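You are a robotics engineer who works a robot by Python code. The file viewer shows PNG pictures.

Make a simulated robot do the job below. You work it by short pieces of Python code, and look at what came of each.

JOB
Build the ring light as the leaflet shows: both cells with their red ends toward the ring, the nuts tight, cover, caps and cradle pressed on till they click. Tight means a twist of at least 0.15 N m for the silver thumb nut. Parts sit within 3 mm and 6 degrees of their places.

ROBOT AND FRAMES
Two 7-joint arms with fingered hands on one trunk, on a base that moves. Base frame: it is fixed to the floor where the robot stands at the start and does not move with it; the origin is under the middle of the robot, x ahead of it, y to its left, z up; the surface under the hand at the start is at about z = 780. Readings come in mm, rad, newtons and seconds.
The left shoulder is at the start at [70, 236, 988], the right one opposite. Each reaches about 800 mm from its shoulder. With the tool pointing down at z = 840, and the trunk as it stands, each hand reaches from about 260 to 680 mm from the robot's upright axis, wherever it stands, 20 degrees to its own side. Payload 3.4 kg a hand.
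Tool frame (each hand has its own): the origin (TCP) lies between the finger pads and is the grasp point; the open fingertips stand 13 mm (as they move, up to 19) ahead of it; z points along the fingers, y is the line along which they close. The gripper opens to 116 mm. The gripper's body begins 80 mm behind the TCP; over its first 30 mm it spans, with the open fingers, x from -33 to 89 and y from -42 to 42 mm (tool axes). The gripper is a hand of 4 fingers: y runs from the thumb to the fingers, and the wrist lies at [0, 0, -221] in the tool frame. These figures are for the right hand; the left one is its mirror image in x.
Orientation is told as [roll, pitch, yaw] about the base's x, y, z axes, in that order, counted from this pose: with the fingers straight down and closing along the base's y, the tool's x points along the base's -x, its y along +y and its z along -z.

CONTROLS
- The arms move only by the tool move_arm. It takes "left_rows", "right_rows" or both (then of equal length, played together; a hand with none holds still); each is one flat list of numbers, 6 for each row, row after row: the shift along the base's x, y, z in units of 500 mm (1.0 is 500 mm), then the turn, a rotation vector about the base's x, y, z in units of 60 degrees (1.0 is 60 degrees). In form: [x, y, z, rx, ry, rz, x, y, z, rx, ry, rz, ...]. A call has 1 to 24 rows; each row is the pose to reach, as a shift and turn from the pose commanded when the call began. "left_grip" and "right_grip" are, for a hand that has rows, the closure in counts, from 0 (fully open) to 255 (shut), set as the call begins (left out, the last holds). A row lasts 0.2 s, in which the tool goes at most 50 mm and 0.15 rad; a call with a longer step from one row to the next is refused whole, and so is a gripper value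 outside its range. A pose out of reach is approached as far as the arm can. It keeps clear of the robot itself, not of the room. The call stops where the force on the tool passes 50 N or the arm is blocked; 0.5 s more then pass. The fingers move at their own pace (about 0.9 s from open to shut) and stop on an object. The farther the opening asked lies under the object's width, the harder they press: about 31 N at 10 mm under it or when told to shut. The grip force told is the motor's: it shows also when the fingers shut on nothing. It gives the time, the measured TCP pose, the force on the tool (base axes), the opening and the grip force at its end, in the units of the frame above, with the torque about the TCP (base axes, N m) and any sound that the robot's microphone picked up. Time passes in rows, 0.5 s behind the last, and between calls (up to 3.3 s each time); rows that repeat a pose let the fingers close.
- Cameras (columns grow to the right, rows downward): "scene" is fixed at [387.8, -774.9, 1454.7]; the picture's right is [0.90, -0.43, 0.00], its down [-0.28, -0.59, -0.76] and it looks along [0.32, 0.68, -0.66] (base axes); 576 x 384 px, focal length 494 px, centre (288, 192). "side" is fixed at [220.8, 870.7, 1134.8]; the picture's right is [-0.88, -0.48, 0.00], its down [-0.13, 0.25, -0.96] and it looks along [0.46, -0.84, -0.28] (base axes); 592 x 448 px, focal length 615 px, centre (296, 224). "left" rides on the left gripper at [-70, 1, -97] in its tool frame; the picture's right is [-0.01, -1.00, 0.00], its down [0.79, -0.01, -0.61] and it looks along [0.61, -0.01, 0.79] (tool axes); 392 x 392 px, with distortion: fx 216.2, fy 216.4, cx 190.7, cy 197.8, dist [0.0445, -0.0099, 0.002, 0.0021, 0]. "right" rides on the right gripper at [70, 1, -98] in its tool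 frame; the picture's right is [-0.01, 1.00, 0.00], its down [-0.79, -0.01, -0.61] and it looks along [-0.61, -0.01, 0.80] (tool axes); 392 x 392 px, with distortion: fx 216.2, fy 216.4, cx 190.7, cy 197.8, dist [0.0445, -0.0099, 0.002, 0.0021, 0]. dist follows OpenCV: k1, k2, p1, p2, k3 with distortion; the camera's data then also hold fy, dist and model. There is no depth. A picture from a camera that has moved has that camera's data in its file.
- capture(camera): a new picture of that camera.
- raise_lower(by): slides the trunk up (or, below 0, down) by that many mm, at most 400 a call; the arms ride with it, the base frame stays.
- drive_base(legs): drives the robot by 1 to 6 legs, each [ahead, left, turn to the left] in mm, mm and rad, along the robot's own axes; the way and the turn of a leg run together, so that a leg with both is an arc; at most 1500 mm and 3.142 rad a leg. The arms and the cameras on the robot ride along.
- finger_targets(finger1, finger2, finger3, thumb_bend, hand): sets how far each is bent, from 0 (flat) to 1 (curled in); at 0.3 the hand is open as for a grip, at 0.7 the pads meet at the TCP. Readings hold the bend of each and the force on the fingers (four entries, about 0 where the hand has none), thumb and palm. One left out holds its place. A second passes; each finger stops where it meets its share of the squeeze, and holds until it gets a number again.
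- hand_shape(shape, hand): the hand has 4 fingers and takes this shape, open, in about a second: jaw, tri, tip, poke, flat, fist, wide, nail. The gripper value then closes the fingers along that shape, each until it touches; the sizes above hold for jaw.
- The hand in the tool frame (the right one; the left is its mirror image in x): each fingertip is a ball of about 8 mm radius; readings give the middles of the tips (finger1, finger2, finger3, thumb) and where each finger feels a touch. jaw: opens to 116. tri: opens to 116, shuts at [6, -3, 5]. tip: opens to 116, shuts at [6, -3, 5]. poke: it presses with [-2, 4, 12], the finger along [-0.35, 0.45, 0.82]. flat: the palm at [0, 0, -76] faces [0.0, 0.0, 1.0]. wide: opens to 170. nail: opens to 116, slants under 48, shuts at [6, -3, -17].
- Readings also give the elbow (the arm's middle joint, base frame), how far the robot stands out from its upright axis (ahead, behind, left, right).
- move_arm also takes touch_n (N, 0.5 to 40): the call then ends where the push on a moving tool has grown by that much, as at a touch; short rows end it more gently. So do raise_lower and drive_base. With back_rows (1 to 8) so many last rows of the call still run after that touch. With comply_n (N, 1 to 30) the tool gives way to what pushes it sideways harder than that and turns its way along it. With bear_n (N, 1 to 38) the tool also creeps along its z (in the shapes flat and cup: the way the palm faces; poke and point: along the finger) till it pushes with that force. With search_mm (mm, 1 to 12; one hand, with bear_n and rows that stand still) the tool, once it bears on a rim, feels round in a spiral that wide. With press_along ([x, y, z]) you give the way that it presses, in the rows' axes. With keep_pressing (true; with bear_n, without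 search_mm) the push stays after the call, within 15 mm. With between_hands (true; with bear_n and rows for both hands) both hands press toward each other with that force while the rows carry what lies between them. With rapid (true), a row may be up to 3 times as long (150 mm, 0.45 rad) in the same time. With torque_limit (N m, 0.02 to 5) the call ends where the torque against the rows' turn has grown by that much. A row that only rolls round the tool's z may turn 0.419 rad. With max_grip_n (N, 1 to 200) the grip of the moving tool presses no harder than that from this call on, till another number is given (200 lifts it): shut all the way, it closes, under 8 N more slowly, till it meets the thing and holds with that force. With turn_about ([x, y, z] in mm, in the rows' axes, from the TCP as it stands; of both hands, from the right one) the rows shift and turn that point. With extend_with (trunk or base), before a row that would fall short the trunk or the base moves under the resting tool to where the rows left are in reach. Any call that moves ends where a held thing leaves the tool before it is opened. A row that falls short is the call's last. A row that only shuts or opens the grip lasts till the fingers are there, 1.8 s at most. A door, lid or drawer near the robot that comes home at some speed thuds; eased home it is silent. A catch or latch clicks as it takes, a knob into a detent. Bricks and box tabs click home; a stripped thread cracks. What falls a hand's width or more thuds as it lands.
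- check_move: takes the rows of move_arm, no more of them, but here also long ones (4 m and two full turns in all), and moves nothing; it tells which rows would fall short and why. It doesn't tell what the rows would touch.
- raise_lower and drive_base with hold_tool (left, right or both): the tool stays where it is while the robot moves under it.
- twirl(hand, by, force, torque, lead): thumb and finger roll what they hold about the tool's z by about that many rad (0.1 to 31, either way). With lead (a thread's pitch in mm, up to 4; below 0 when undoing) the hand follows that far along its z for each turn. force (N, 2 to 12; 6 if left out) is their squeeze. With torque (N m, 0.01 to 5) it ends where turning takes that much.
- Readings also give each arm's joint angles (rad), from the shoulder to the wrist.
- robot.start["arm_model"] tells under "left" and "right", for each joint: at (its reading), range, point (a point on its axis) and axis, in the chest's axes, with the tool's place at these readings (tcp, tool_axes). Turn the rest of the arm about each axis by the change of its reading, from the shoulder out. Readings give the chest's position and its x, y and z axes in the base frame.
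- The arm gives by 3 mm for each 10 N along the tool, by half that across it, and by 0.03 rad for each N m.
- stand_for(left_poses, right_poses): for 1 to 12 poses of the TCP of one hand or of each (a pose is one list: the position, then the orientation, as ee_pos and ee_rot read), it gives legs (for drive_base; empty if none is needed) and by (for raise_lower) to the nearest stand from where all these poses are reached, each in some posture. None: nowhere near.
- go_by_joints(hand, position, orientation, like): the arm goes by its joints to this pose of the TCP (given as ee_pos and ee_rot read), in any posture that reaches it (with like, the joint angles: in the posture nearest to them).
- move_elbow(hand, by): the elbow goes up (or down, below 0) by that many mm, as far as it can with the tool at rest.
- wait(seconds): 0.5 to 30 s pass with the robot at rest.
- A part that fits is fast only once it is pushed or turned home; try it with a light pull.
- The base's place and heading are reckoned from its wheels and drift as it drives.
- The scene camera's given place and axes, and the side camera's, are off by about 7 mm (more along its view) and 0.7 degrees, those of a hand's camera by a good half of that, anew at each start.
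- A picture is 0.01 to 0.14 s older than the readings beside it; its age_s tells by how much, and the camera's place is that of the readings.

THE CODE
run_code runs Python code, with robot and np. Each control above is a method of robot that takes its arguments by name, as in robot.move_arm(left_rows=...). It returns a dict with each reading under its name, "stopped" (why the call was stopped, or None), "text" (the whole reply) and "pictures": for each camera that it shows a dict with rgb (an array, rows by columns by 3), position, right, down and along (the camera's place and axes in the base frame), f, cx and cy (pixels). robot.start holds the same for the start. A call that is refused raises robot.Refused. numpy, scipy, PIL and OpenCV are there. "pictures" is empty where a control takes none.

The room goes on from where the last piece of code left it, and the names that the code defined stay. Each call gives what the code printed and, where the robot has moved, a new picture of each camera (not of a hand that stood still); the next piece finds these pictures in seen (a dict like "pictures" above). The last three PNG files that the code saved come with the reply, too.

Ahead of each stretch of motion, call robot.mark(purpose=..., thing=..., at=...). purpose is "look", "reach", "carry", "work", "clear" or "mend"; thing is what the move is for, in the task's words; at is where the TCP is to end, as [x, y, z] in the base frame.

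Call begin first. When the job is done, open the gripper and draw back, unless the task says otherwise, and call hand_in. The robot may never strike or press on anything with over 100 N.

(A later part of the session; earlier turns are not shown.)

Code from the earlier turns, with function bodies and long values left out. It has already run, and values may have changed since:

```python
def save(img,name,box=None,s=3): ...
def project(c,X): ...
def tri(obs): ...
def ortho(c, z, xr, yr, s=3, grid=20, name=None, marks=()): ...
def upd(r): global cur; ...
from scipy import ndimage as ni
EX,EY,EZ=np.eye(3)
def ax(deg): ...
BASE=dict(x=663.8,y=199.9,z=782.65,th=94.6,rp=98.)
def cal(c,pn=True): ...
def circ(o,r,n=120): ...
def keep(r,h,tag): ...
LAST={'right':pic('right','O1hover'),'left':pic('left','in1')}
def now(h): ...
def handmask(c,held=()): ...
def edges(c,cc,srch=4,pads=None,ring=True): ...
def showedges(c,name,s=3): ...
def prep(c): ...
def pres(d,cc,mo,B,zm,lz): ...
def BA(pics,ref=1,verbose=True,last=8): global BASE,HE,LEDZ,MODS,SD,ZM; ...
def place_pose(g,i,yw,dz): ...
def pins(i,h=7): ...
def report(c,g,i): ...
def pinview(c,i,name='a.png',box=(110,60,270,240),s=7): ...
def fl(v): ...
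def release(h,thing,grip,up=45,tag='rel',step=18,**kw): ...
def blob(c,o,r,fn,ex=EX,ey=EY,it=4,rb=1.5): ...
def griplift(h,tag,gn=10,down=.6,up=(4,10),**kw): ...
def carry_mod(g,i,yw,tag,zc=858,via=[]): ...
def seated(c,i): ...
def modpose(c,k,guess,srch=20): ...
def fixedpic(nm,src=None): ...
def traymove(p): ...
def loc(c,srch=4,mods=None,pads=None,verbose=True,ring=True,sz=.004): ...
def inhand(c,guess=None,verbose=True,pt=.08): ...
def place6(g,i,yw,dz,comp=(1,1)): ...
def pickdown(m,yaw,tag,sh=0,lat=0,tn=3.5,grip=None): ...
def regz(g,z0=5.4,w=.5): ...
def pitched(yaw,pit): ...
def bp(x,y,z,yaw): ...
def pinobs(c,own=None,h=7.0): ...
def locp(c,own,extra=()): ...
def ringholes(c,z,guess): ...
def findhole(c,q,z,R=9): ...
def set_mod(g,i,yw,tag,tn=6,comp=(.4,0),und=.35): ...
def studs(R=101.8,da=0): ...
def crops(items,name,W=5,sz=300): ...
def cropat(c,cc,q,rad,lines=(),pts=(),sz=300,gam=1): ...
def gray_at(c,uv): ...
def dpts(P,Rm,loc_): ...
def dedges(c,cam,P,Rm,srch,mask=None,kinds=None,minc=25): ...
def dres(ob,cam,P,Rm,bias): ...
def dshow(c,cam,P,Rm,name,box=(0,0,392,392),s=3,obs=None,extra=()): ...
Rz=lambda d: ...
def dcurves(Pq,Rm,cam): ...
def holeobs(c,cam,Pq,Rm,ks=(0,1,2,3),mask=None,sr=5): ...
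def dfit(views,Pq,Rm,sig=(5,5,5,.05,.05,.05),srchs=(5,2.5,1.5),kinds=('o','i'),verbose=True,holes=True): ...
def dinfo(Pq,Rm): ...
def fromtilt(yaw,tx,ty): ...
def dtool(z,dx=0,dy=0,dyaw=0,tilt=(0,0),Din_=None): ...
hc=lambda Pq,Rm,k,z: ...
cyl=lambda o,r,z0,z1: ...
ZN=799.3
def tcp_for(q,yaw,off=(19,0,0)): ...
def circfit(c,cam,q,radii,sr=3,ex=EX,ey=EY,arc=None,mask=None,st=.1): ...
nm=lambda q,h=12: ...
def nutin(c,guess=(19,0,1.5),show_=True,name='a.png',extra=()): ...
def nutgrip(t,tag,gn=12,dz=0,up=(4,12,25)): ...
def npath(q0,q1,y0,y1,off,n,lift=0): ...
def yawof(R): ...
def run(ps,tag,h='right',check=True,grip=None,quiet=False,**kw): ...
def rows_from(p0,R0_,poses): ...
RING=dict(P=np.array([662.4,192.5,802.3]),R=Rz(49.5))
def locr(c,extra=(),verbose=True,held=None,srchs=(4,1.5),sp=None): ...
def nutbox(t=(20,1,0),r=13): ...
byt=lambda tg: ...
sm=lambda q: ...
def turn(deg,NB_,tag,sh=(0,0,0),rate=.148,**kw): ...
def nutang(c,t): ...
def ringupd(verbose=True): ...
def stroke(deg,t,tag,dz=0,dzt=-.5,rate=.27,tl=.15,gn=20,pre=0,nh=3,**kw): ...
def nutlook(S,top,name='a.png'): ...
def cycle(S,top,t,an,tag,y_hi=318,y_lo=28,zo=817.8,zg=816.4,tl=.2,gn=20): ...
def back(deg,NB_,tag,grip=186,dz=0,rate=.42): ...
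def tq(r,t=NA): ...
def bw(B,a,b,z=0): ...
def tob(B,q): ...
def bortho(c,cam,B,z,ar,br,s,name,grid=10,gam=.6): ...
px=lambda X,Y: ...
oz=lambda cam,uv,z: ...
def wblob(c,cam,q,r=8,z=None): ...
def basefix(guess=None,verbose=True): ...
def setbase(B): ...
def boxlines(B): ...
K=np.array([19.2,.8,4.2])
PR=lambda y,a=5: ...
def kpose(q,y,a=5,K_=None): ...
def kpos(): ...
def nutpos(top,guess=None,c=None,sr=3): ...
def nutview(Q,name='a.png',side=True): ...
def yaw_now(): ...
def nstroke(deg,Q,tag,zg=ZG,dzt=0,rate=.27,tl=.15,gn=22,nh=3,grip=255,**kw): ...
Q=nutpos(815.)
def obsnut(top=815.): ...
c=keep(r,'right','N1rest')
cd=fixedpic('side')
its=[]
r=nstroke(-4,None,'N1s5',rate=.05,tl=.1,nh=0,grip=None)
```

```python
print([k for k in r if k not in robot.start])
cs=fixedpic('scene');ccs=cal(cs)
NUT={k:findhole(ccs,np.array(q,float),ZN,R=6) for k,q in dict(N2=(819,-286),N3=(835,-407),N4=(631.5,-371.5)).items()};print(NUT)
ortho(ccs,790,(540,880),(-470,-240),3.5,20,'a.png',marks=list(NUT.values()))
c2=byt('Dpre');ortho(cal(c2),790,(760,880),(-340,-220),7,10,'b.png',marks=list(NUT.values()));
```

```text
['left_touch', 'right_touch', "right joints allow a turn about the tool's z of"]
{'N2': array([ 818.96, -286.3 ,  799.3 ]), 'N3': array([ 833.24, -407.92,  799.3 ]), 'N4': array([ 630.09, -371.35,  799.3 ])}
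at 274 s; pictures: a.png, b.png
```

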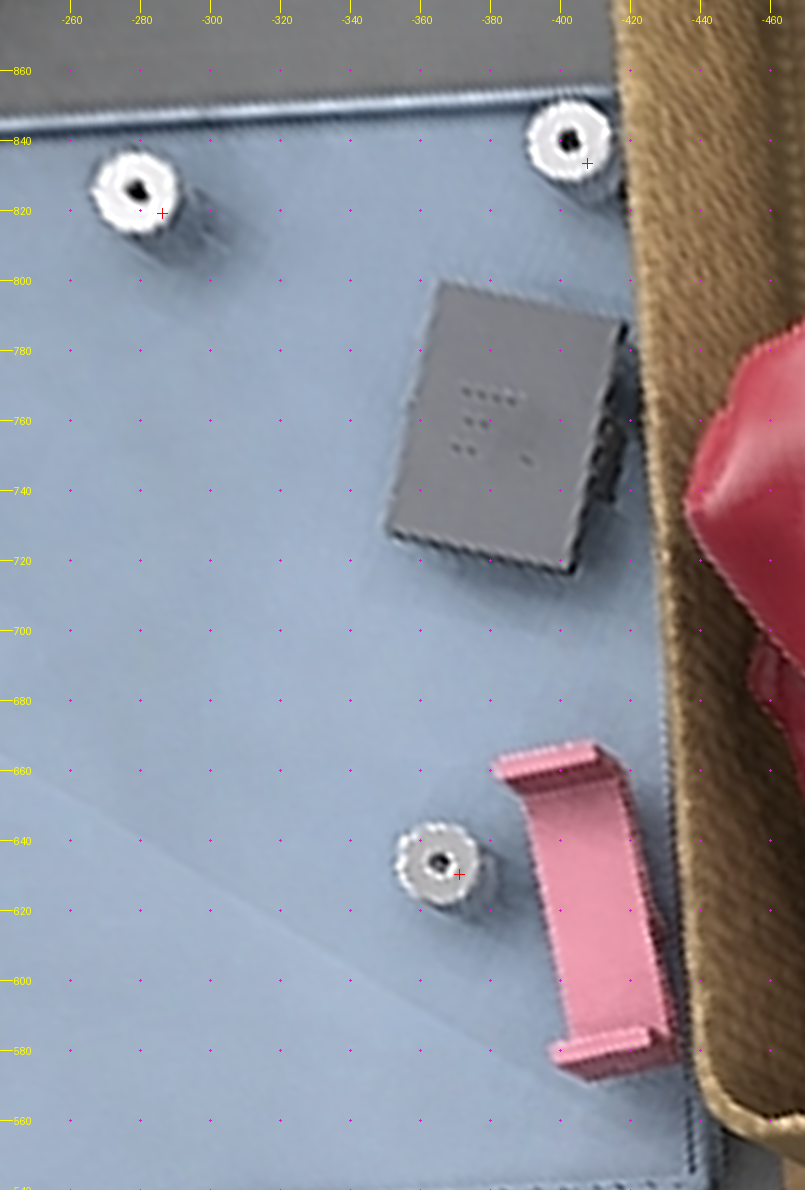

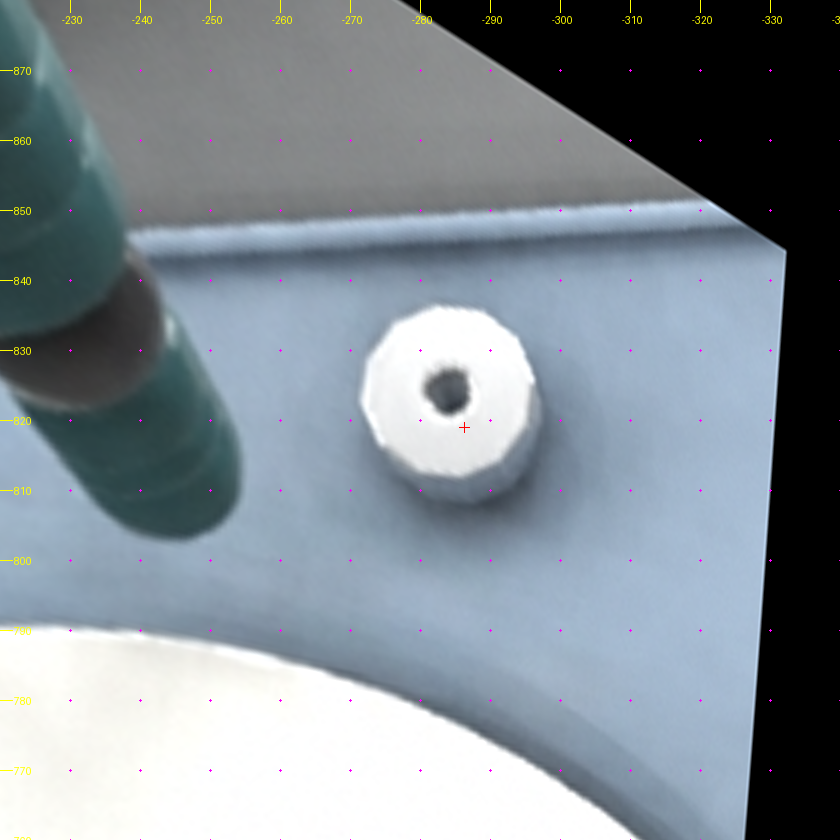

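```python
def flats(c,Q,r0=10.2,r1=12.3):
    """world direction (deg, mod 30) of the flats' normals"""
    cc=cal(c);a=np.arange(-14,14.01,.2);A,B=np.meshgrid(a,a);uv=project(cc,Q+A[...,None]*EX+B[...,None]*EY);M=handmask(c)[uv[...,1].astype(int),uv[...,0].astype(int)]
    D=np.hypot(A,B);z=0;w=0;g_=np.asarray(c['rgb']).astype(np.float32)
    for k in range(3):
        v=ni.map_coordinates(g_[...,k],[uv[...,1],uv[...,0]],order=3);gx=ni.gaussian_filter(v,2,order=(0,1));gy=ni.gaussian_filter(v,2,order=(1,0));m=np.hypot(gx,gy)*((D>r0)&(D<r1)&~M)
        z+=(m*np.exp(12j*np.arctan2(gy,gx))).sum();w+=m.sum()
    return np.degrees(np.angle(z))/12,abs(z)/w
for tg,q in(('N1down',[707.36,7.54,799.3]),('N1pre',[707.7,8,799.3]),('Dpre',[819.56,-285.94,799.3]),('Ddown',[819.26,-286.54,799.3]),('Dlift',[818.66,-285.74,799.3])):print(tg,flats(byt(tg),np.array(q)))
def kpath(wps,step=45,astep=.25,pit=5,ease=True,blend=1.,y0=None,pit0=None,n=None):
    """waypoints (pinch point, yaw); the yaw isn't wrapped, so long turns keep their sense"""
    y0=yaw_now() if y0 is None else y0;V=[np.r_[kpos(),y0,pit if pit0 is None else pit0]]+[np.r_[q,y,pit] for q,y in wps];D=[V[0]]
    for a,b in zip(V[:-1],V[1:]):
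        ln=max(np.linalg.norm(b[:3]-a[:3])/step,abs(np.radians(b[3]-a[3]))/astep);m=max(int(ln*20),1);D+=[a+(b-a)*u for u in np.arange(1,m+1)/m]
    D=np.array(D)
    if blend and len(D)>8:
        k=min(int(blend*20),len(D)-2);pad=np.vstack([2*D[0]-D[k:0:-1],D,2*D[-1]-D[-2:-k-2:-1]]);w=np.hanning(2*k+1);w/=w.sum();D=np.stack([np.convolve(pad[:,j],w,'valid') for j in range(5)],1)
    if n is None:n=int(np.ceil((len(D)-1)/20+(1 if ease else 0)))
    v=np.ones(n)
    if ease and n>2:v[0]=.6;v[-1]=.4
    out=[]
    for x in np.cumsum(v)/v.sum()*(len(D)-1):
        i=min(int(x),len(D)-2);f=x-i;e=D[i]*(1-f)+D[i+1]*f;out.append(kpose(e[:3],e[3],e[4]))
    return out
def toflat(y,f): return f+30*np.round((y-f)/30)
BASE['x']=RING['P'][0]+1.3;BASE['y']=RING['P'][1]+.75
f2=flats(byt('Dpre'),np.array([819.56,-285.94,799.3]))[0];YP=toflat(215,f2);print(YP)
k0=kpos();y0=yaw_now();q=NUT['N2']
ps=[now('right')]+kpath([(k0+EZ*22,y0),(k0+[5,-40,48],y0+15),(np.r_[q[:2]+[-10,45],862],YP-15),(np.r_[q[:2],824],YP)],step=48,astep=.22,blend=.7)
print(len(ps));robot.mark(purpose='reach',thing='silver thumb nut',at=fl(kpose(np.r_[q[:2],797],YP)[0]))
r=run(ps+[ps[-1]],'N2pre',grip=184,rapid=True)
if r:
    Q=nutpos(ZN,q);print(Q,flats(LAST['right'],Q),kpos());nutview(Q,side=False)
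```

```text
N1down (np.float32(4.204563), np.float32(0.26779303))
N1pre (np.float32(3.131315), np.float32(0.17662126))
Dpre (np.float32(-7.318606), np.float32(0.52668977))
Ddown (np.float32(-7.3400383), np.float32(0.5588611))
Dlift (np.float32(-7.1025243), np.float32(0.5176716))
202.6814
14
t 278.6 stopped None | pos [802.2, -291.9, 831.7] rot [  -0.29   -5.1  -158.08] F [0.2, 0.6, -0.4] M [-0.01, 0.02, 0.0] gap 32.7 grip 0.2
{'left_touch': [[-19.1, 26.3, 3.5], [18.4, 26.7, 3.7], [19.1, -26.5, 4.1], [-18.9, -26.7, 3.4]], "right joints allow a turn about the tool's z of": [4.712, -1.222]}
[ 819.34 -284.42  799.3 ] (np.float32(-6.511993), np.float32(0.3439424)) [ 821.   -285.92  824.03]
at 279 s; pictures: scene, right, side, a.png
```

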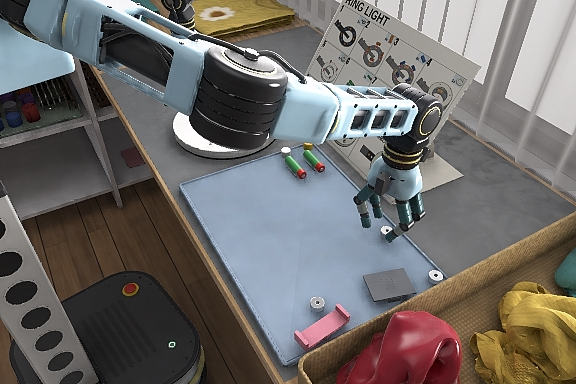

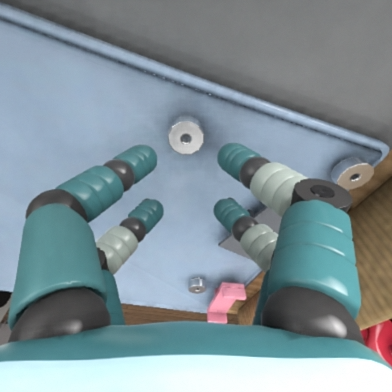

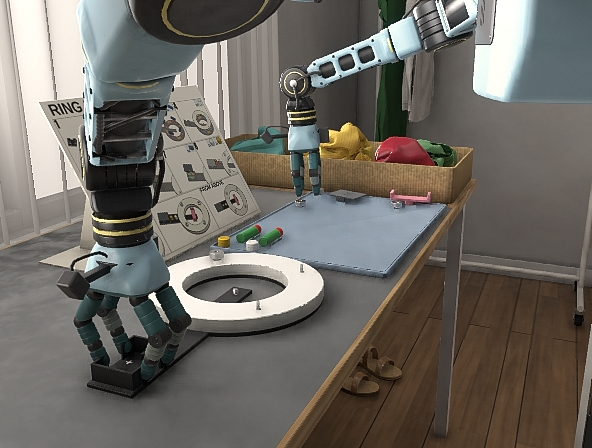

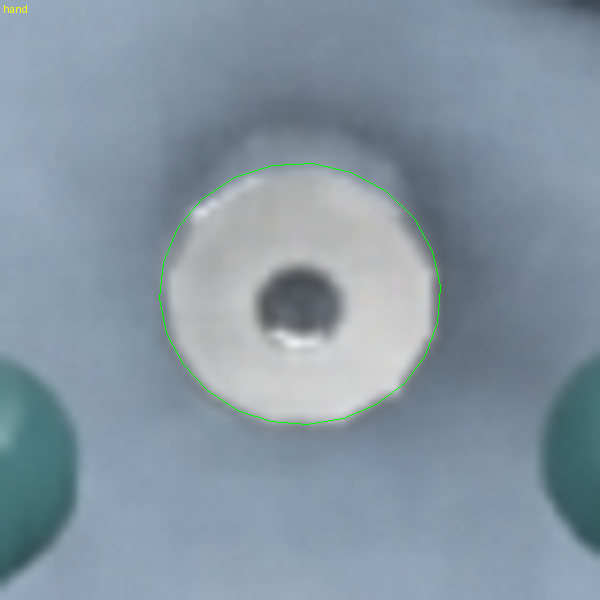

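```python
def nutdown(Q,y,tag,zk=797.):
    k=kpos();zs=list(np.arange(k[2]-5,zk+3.9,-5))+[zk+2,zk];y0=yaw_now();y=y0+(y-y0+180)%360-180
    ps=[]
    for i,z in enumerate(zs):
        u=min(1,(i+1)/3);ps.append(kpose(np.r_[k[:2]+(Q[:2]-k[:2])*u*.9,z],y0+(y-y0)*u))
    r=run(ps,tag,touch_n=3);Qn=nutpos(ZN,Q);R=now('right')[1];print(Qn,kpos(),'off',(R.T@np.r_[(Qn-kpos())[:2],0])[:2],flats(LAST['right'],Qn),yaw_now()%30);nutview(Qn,side=False);return Qn
Q=nutdown(Q,203,'N2down')
```

```text
t 280.1 stopped None | pos [800.0, -291.8, 805.0] rot [   0.29   -5.16 -157.22] F [-0.2, 0.0, 0.3] M [-0.03, 0.0, -0.01] gap 32.7 grip 0.0
{'left_touch': [[-19.7, 26.7, 4.1], [18.7, 27.3, 4.2], [18.7, -26.5, 3.5], [-19.0, -26.9, 4.1]], "right joints allow a turn about the tool's z of": [4.712, -1.222]}
[ 820.09 -286.3   799.3 ] [ 819.68 -286.13  798.19] off [0.31 0.31] (np.float32(-7.5862865), np.float32(0.36752883)) 22.87727930100459
at 280 s; pictures: scene, right, side, a.png
```

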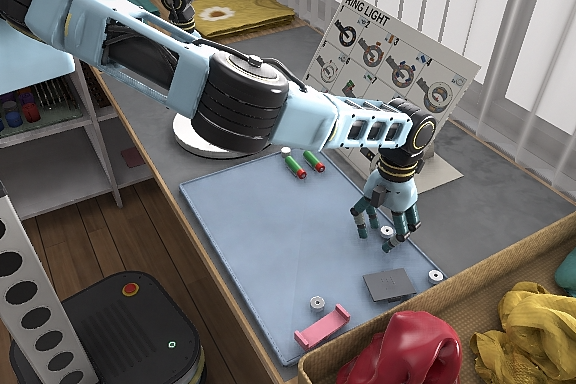

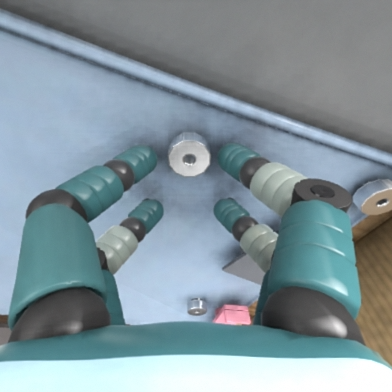

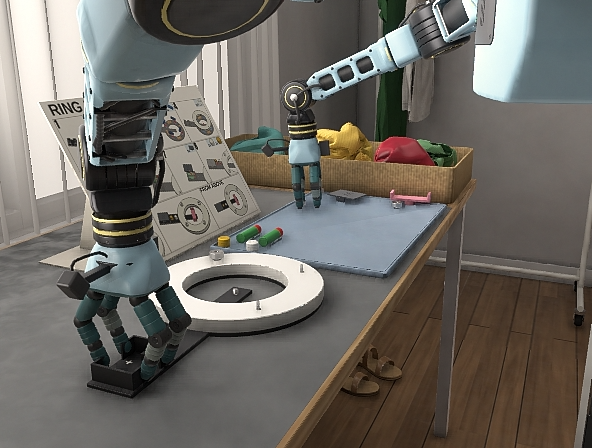

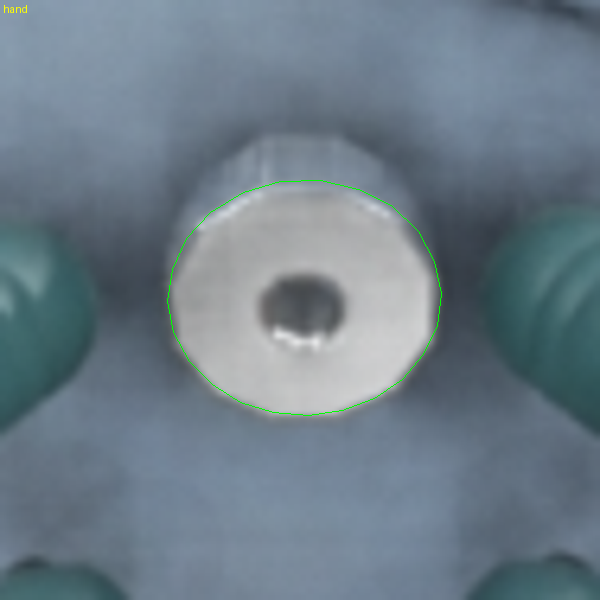

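```python
def nutcarry(Q,S,y1,tag,dz=0,gn=10,via=None):
    k=kpos();y0=yaw_now();y0=y0+360*np.round((y1-100-y0)/360);kg=np.r_[k[:2]+(Q[:2]-k[:2])*.8,k[2]+dz]
    d=(S-kg)*[1,1,0];L=np.linalg.norm(d);e=d/L
    hold=[kpose(kg,y0)]*3+[kpose(kg+EZ*5,y0)]
    wps=[(kg+EZ*22,y0),(np.r_[(kg+e*45)[:2],862],y0+(y1-y0)*.08)]+([] if via is None else via)+[(np.r_[(S-e*30)[:2],864],y1-(y1-y0)*.04),(np.r_[S[:2],857],y1)]
    ps=hold+kpath(wps,step=48,astep=.24,y0=y0,blend=.7)[1:]
    robot.mark(purpose='carry',thing='silver thumb nut',at=fl(kpose(np.r_[S[:2],817],y1)[0]));print(len(ps),y0,y1)
    r=run(ps+[ps[-1]],tag,grip=255,max_grip_n=gn,rapid=True)
    if r:print(r['right_finger forces'],r['right_fingertips']);c=LAST['right'];c['held']=[nutbox()];locr(c)
    return r
def studcheck(S,top_off=2.8,name='a.png'):
    c=LAST['right'];cc=cal(c);k=kpos();Qh=nutpos(k[2]+top_off);print('K',k,'nut',Qh,'nut-stud',(Qh-S)[:2])
    it=[(cropat(c,cc,Qh,20,[circ(Qh,11.35,24),circ(Qh-EZ*10,11.35,24),circ(Qh,3,24)],sz=600),'nut'),(cropat(c,cc,np.r_[S[:2],808],9,sm(S),sz=600),'stud'),(cropat(c,cc,np.r_[S[:2],808],9,[],sz=600,gam=1.5),'stud')]
    crops(it,name,3,600);return Qh
S=studs(101.9)[0];print(S)
r=nutcarry(Q,S,338,'N2over',dz=-.6)
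if r:Qh=studcheck(S)
```

```text
[603.88 246.04 784.89]
17 202.8772793010046 338
t 284.8 stopped None | pos [618.1, 239.9, 863.1] rot [ -0.23  -4.93 -21.72] F [-0.6, 0.5, -0.7] M [0.03, 0.01, 0.0] gap 0.0 grip 10.4
{'left_touch': [[-18.8, 27.2, 3.6], [19.4, 26.5, 3.7], [18.9, -27.5, 4.3], [-19.5, -27.1, 3.6]], "right joints allow a turn about the tool's z of": [5.934, -0.524]}
[0.0, 0.0, 0.0, 0.1, 0.0, 0.0] [[18.8, 5.2, 3.5], [-19.4, 5.1, 5.5], [-19.1, -5.7, 5.8], [18.4, -4.6, 3.5]]
N2over 45 rms 0.35 [-1.08  0.64  0.28 -0.02  0.01  0.  ] bias 0.02
K [600.06 247.87 856.63] nut [596.56 244.37 859.43] nut-stud [-7.32 -1.67]
at 285 s; pictures: scene, right, side, a.png
```

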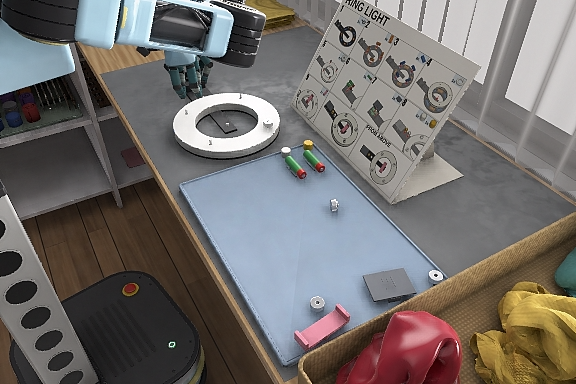

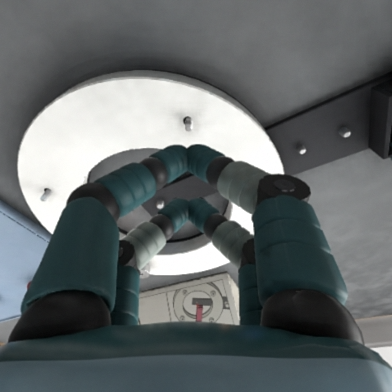

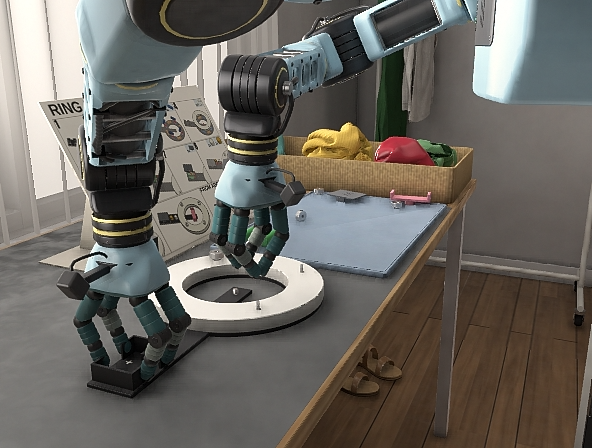

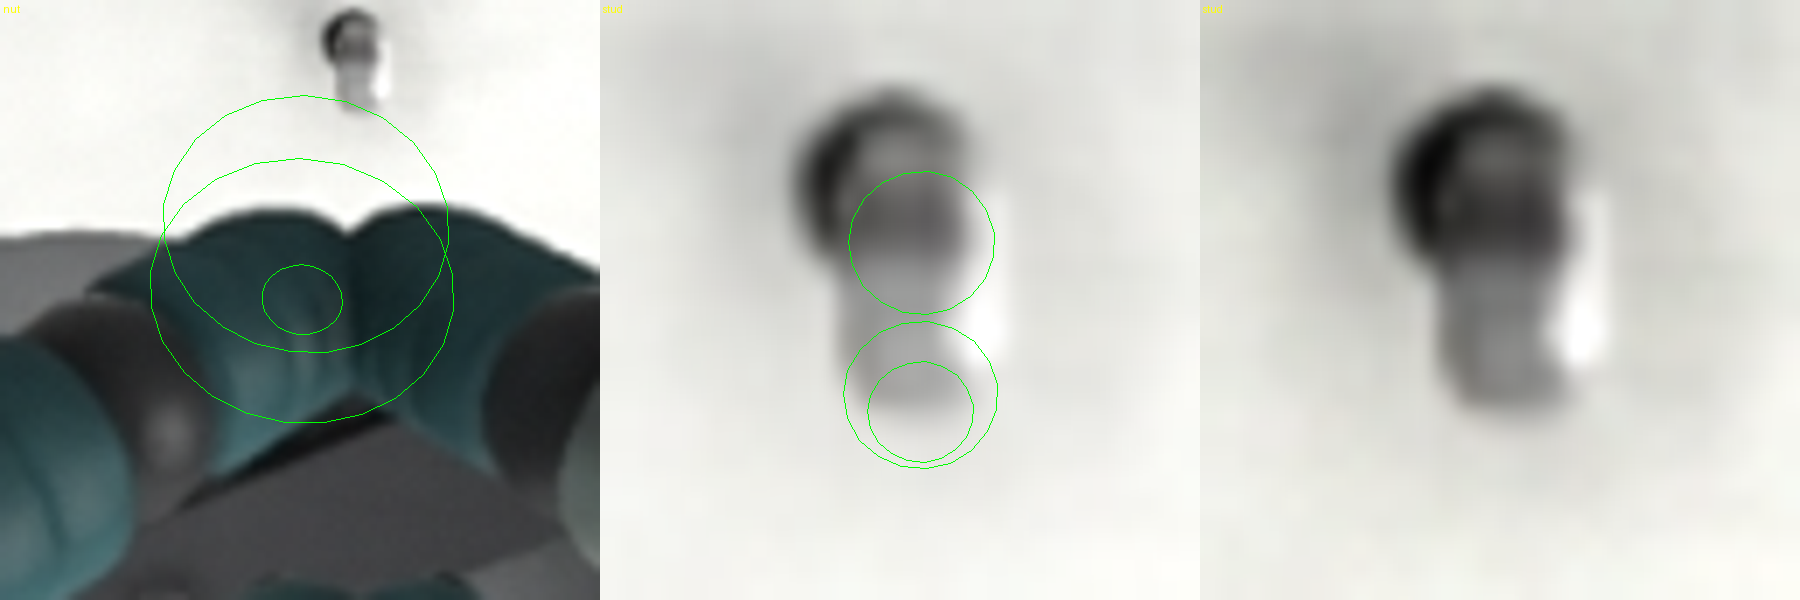

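```python
cs=fixedpic('scene');cd=fixedpic('side')
X,res=tri([(cal(cs),np.array([334.5,205.])),(cal(cd),np.array([300.5,215.]))]);print(X,res,r['text'][-300:])
crops([(cropat(cs,cal(cs),X,25,sz=700),'scene'),(cropat(cd,cal(cd),X,25,sz=700),'side')],'a.png',2,700)
c2=byt('N2down');it=[]
for tg,q in(('N2down',NUT['N4']),('N2pre',NUT['N4']),('Dpre',[707.3,8,799.3]),('N2down',NUT['N3']),('N2pre',NUT['N3'])):
    c2=byt(tg);it.append((cropat(c2,cal(c2),np.array(q)-EZ*6,18,sz=500),tg))
crops(it,'b.png',3,500)
```

```text
[ 765.66 -187.1   798.81] [array([-0.24,  0.32]), array([-0.3 , -0.25])] rn about the tool's z of: [5.934, -0.524]
trunk travel left (down, up): [-737.0, 203.0]
robot x, y, heading: [250.3, 104.3, 0.256]
stands out: [540.0, 263.0, 459.0, 306.0]
chest position: [255.3, 109.3, 1227.6]
chest axes: [[0.9673, 0.2537, -0.003], [-0.2537, 0.9673, -0.0005], [0.0027, 0.0012, 1.0]]
at 285 s; pictures: a.png, b.png
```

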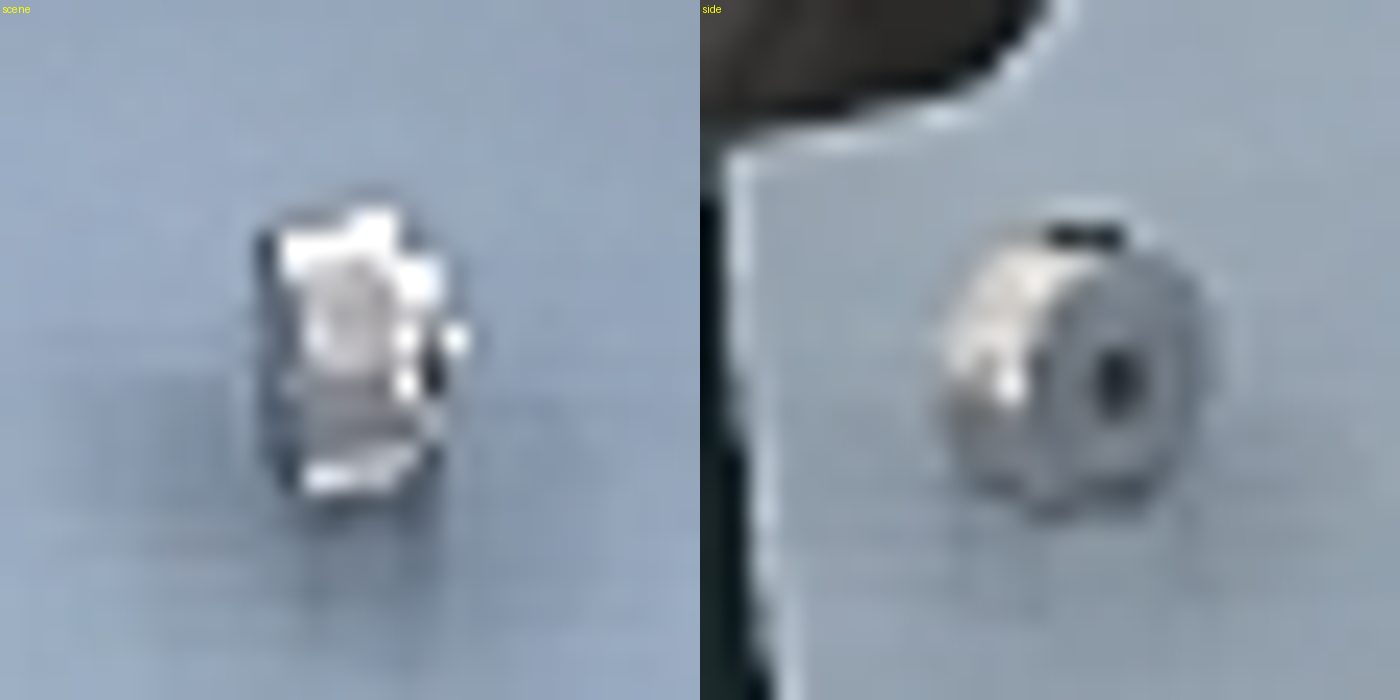

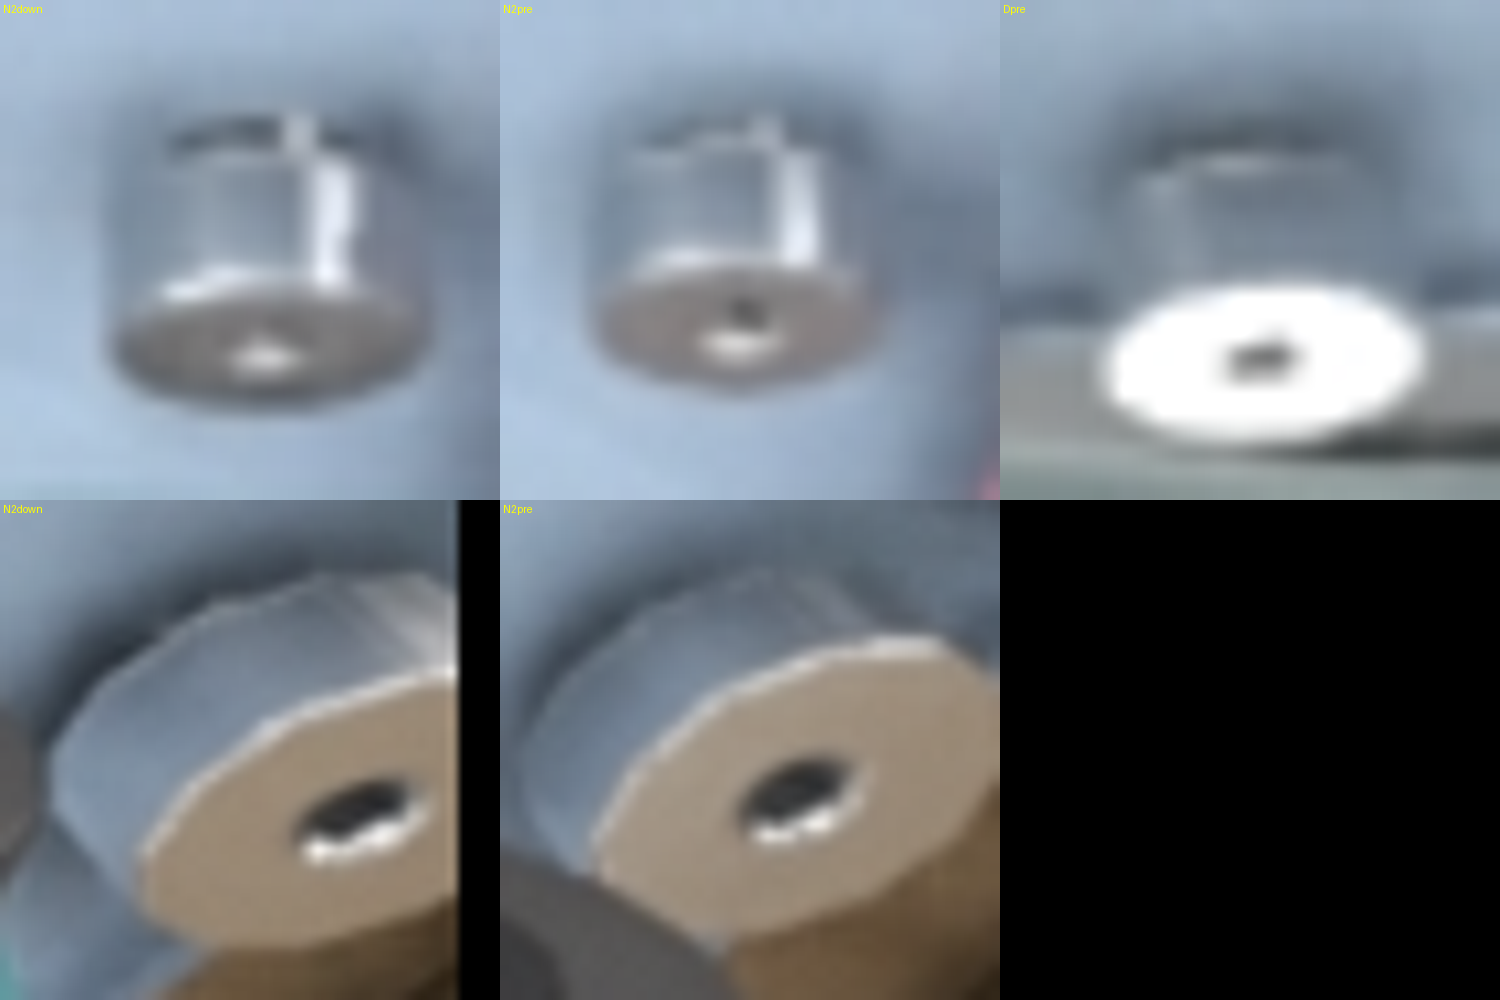

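```python
XN=np.array([765.7,-187.1,798.4]);AN=-22;e=ax(AN)[0];k0=kpos();y0=yaw_now()%360
kh=np.r_[(XN-e*19)[:2],828]
robot.mark(purpose='mend',thing='silver thumb nut',at=fl(kpose(kh,180+AN)[0]))
ps=kpath([(np.r_[(kh+[-20,50,0])[:2],856],190+AN),(kh,180+AN)],step=48,astep=.26,y0=y0,blend=.8);print(len(ps))
r=run(ps+[ps[-1]],'N2tipPre',rapid=True)
def rimnut(X,a):
    e,f=ax(a);t=np.linspace(0,2*np.pi,25)[:,None];C=lambda s,r_:X+e*s+r_*(np.cos(t)*f+np.sin(t)*EZ)
    return [C(-5,11.3),C(5,11.3),C(7.5,6.5)]
c=LAST['right'];cropat(c,cal(c),XN,28,rimnut(XN,AN),sz=800).save('a.png');print(kpos())
```

```text
14
t 288.9 stopped None | pos [730.6, -171.8, 834.9] rot [ -0.06  -4.98 157.96] F [-0.3, -0.6, 0.9] M [-0.02, 0.02, -0.01] gap 0.0 grip 10.2
{'left_touch': [[-20.2, 26.5, 4.8], [19.3, 27.5, 5.2], [19.4, -26.8, 3.2], [-18.2, -27.0, 4.3]], "right joints allow a turn about the tool's z of": [3.491, -2.443]}
[ 750.35 -180.9   828.32]
at 289 s; pictures: scene, right, side, a.png
```

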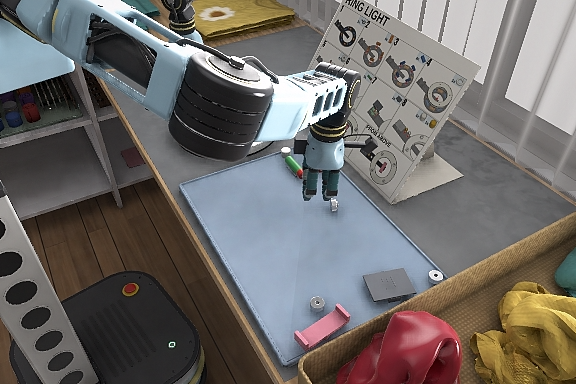

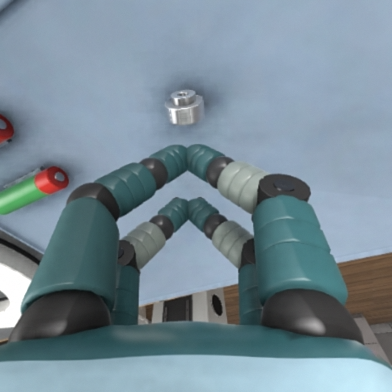

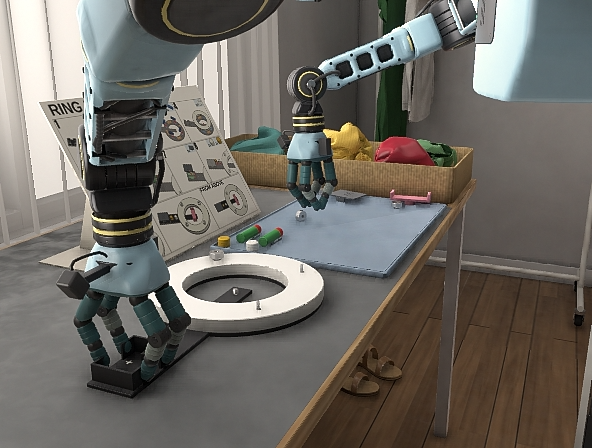

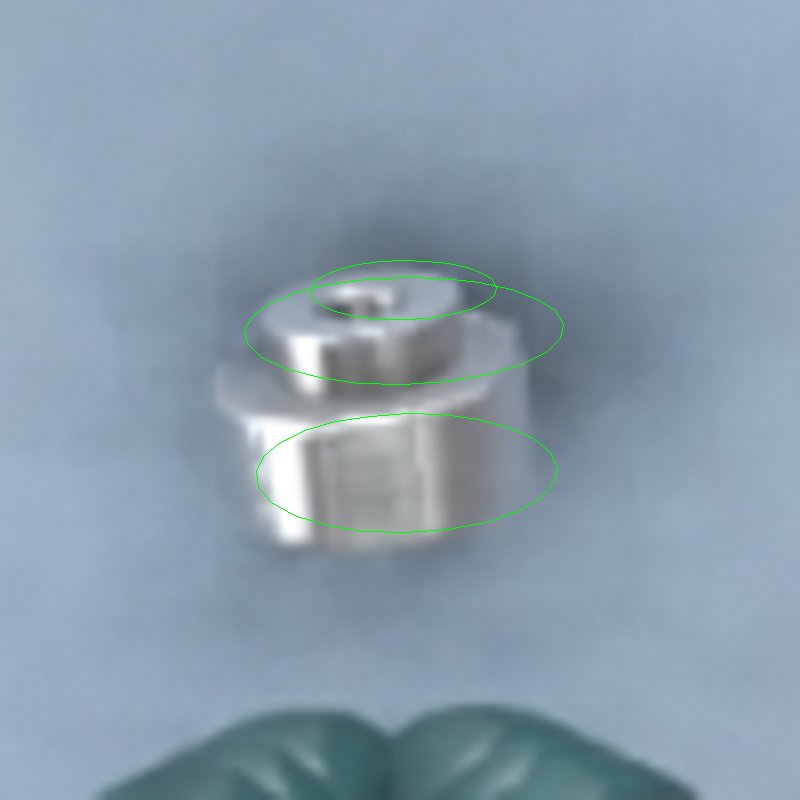

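```python
Fc=XN-e*6+2.2*np.array([.37,.93,0]);AN=-17;e=ax(AN)[0];yy=180+AN
kk=lambda x,z:kpose(np.r_[(Fc+e*(8.5+x))[:2],787.3+z],yy)
ps=[kk(-22,33),kk(-22,25),kk(-22,19.5),kk(-20,19),kk(-15,19),kk(-10.5,19.2),kk(-6,19.6),kk(-1.5,21),kk(3,23.2),kk(7,27),kk(11,34),kk(13,38),kk(13,38)]
robot.mark(purpose='mend',thing='silver thumb nut',at=fl(ps[-1][0]))
r=run(ps,'N2tip')
cs=fixedpic('scene');cd=fixedpic('side');X=Fc+e*21.5;X[2]=796
crops([(cropat(cs,cal(cs),X,35,sz=600),'scene'),(cropat(cd,cal(cd),X,35,sz=600),'side'),(cropat(LAST['right'],cal(LAST['right']),X,35,sz=600),'hand')],'a.png',3,600)
```

```text
t 291.8 stopped None | pos [763.8, -181.2, 831.0] rot [ -0.06  -5.27 162.72] F [-0.6, 0.3, 0.2] M [0.01, 0.0, -0.01] gap 0.0 grip 10.1
{'left_touch': [[-19.1, 26.2, 4.4], [19.2, 26.7, 5.2], [18.9, -27.3, 4.5], [-19.4, -27.4, 4.3]], "right joints allow a turn about the tool's z of": [3.665, -2.269]}
at 292 s; pictures: scene, right, side, a.png
```

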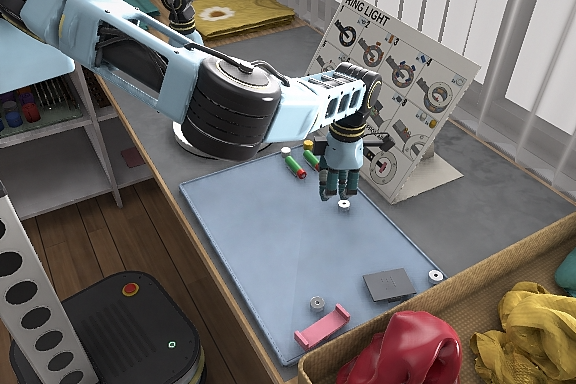

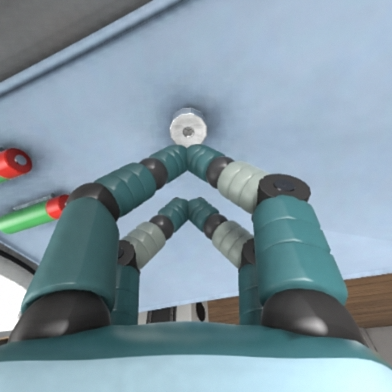

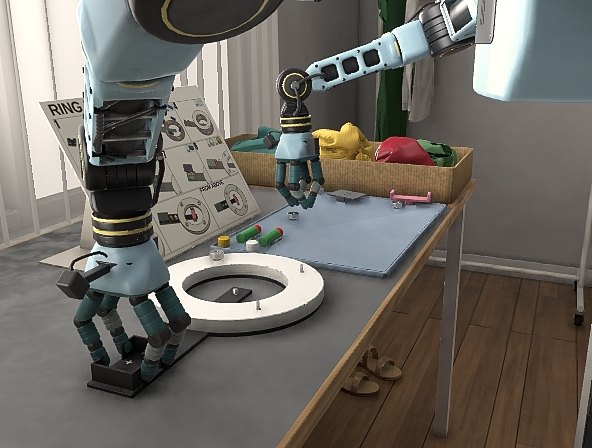

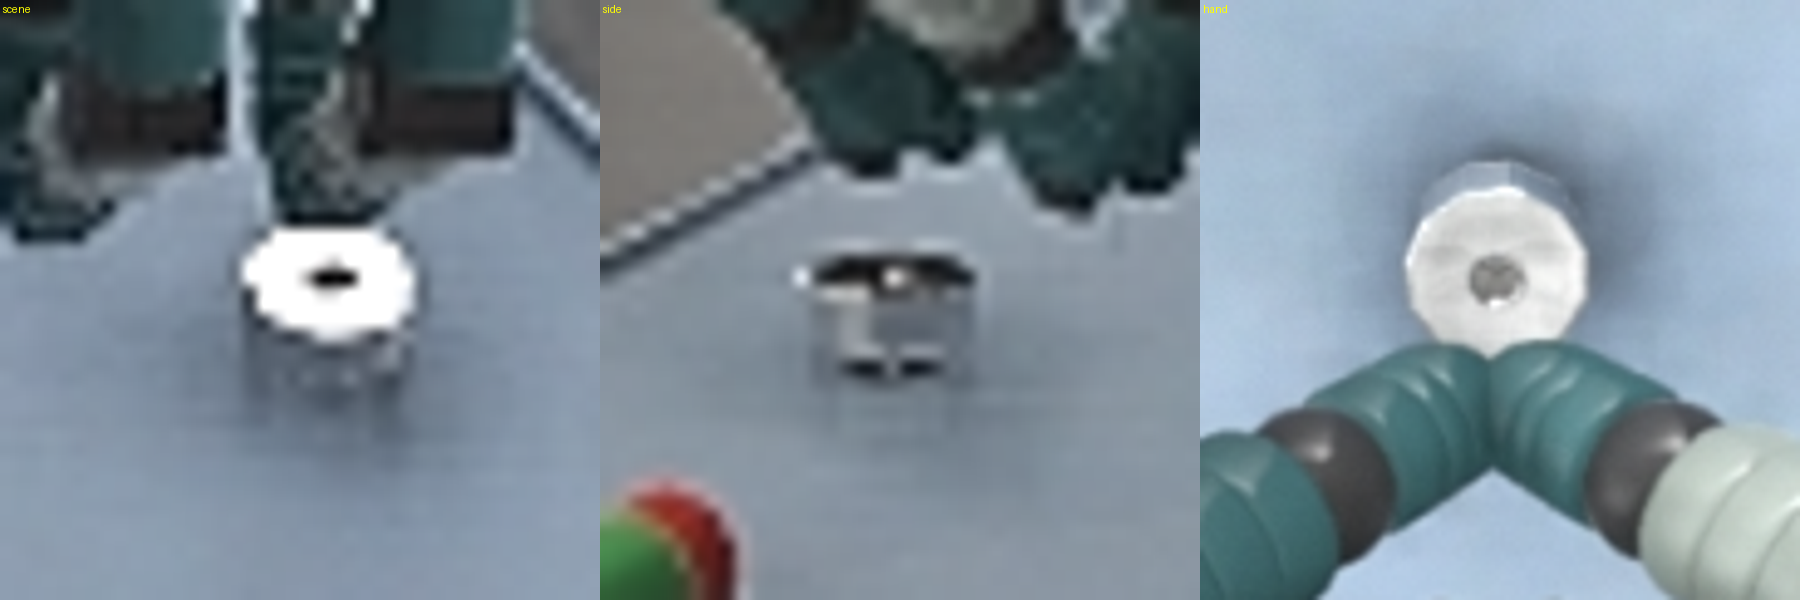

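```python
def nutdown(Q,y,tag,zk=794.8,grip=None,first=0):
    k=kpos();zs=[k[2]]*first+list(np.arange(k[2]-5,801,-5))+[800,798.5,797.2,796,zk];y0=yaw_now();y=y0+(y-y0+180)%360-180
    ps=[];m=max(3,int(np.ceil(abs(np.radians(y-y0))/.12)))
    for i,z in enumerate(zs):
        u=min(1,(i+1)/m);ps.append(kpose(np.r_[k[:2]+(Q[:2]-k[:2])*u*.9,z],y0+(y-y0)*u))
    r=run(ps,tag,touch_n=2.5,grip=grip);Qn=nutpos(ZN,Q);R=now('right')[1];print(Qn,kpos(),'off',(R.T@np.r_[(Qn-kpos())[:2],0])[:2],flats(LAST['right'],Qn),yaw_now()%30);nutview(Qn,side=False);return Qn
ZN=799.6
Q=nutpos(ZN,X+e*3,sr=5);f=flats(LAST['right'],Q);print(Q,f,kpos())
robot.mark(purpose='reach',thing='silver thumb nut',at=fl(kpose(np.r_[Q[:2],796.5],165)[0]))
Q=nutdown(Q,toflat(168,f[0]),'N2down2',grip=184,first=1)
```

```text
[ 786.63 -189.97  799.6 ] (np.float32(-13.729596), np.float32(0.38982296)) [ 783.17 -189.59  823.92]
t 294.4 stopped stopped in row 10 (right hand): the force on the tool changed by as much as was asked; the commanded pose now lies on the row's line, as far along as the tool got | pos [765.1, -183.6, 803.4] rot [  0.06  -4.81 166.33] F [0.7, 0.7, -0.4] M [-0.03, 0.01, 0.03] gap 32.2 grip 0.1
{'left_touch': [[-18.8, 26.8, 6.0], [19.5, 27.0, 4.7], [19.1, -27.1, 4.6], [-18.8, -27.5, 4.0]], "right joints allow a turn about the tool's z of": [3.84, -2.094], 'stopped in row 10 (right hand)': "the force on the tool changed by as much as was asked; the commanded pose now lies on the row's line, as far along as the tool got"}
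[ 786.13 -189.22  799.6 ] [ 784.81 -189.09  796.69] off [ 1.31 -0.19] (np.float32(-13.596766), np.float32(0.3537113)) 16.453330565122712
at 294 s; pictures: scene, right, side, a.png
```

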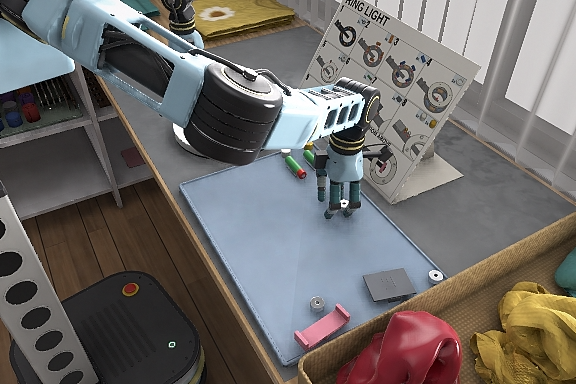

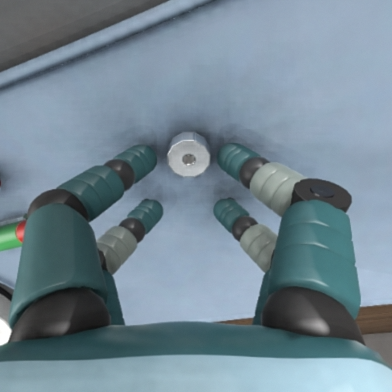

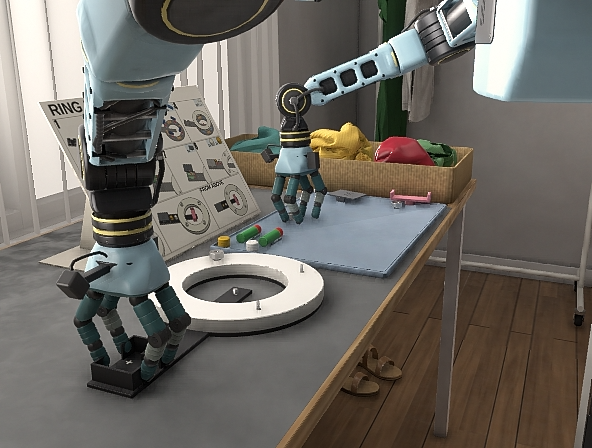

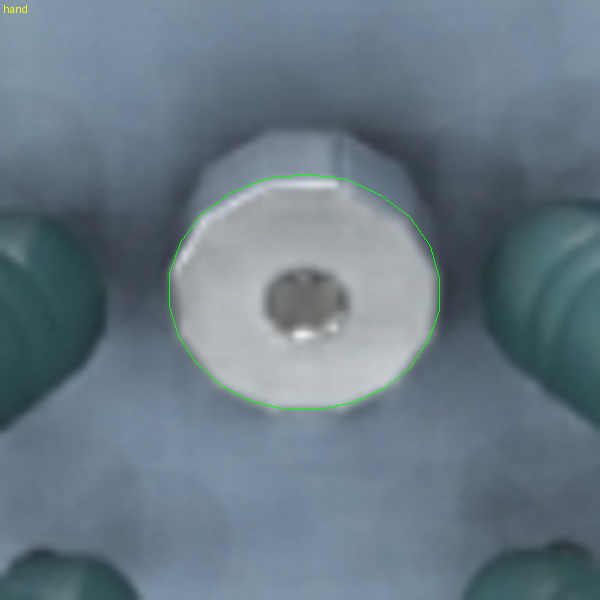

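```python
def nutlift(Q,tag,dz=-.8,gn=6,nh=5):
    k=kpos();y0=yaw_now();kg=np.r_[k[:2]+(Q[:2]-k[:2])*.8,k[2]+dz];p,R=now('right');d=kg-k
    ps=[(p+d*[1,1,0],R)]+[(p+d,R)]*(nh-1)+[(p+d+EZ*u,R) for u in(4,11,20)]
    robot.mark(purpose='carry',thing='silver thumb nut',at=fl(ps[-1][0]))
    r=run(ps,tag,grip=255,max_grip_n=gn);print(r['right_finger forces'],r['right_fingertips'])
    Qh=nutpos(kpos()[2]+3);R=now('right')[1];print('off',(R.T@np.r_[(Qh-kpos())[:2],0])[:2]);cropat(LAST['right'],cal(LAST['right']),Qh,20,[circ(Qh,11.35,24),circ(Qh-EZ*8.5,11.35,24),circ(Qh,3,24)],sz=700).save('a.png');return r
r=nutlift(Q,'N2lift')
```

```text
t 296.5 stopped None | pos [764.9, -184.3, 823.3] rot [  0.06  -4.81 166.33] F [-0.5, -0.5, -0.7] M [0.02, 0.02, 0.04] gap 14.4 grip 5.7
{'left_touch': [[-18.9, 26.7, 4.8], [18.8, 27.9, 5.1], [19.2, -26.6, 3.8], [-19.1, -27.4, 3.9]], 'right_touch': [[18.8, 11.0, 3.6], None, None, [18.1, -11.1, 4.0]], "right joints allow a turn about the tool's z of": [3.84, -2.094]}
[4.7, 0.0, 0.0, 0.0, 4.7, 0.1] [[19.0, 16.9, 3.9], [-18.5, 7.7, 2.9], [-19.0, -4.7, 3.4], [17.9, -17.1, 3.9]]
off [ 0.04 -0.91]
at 297 s; pictures: scene, right, side, a.png
```

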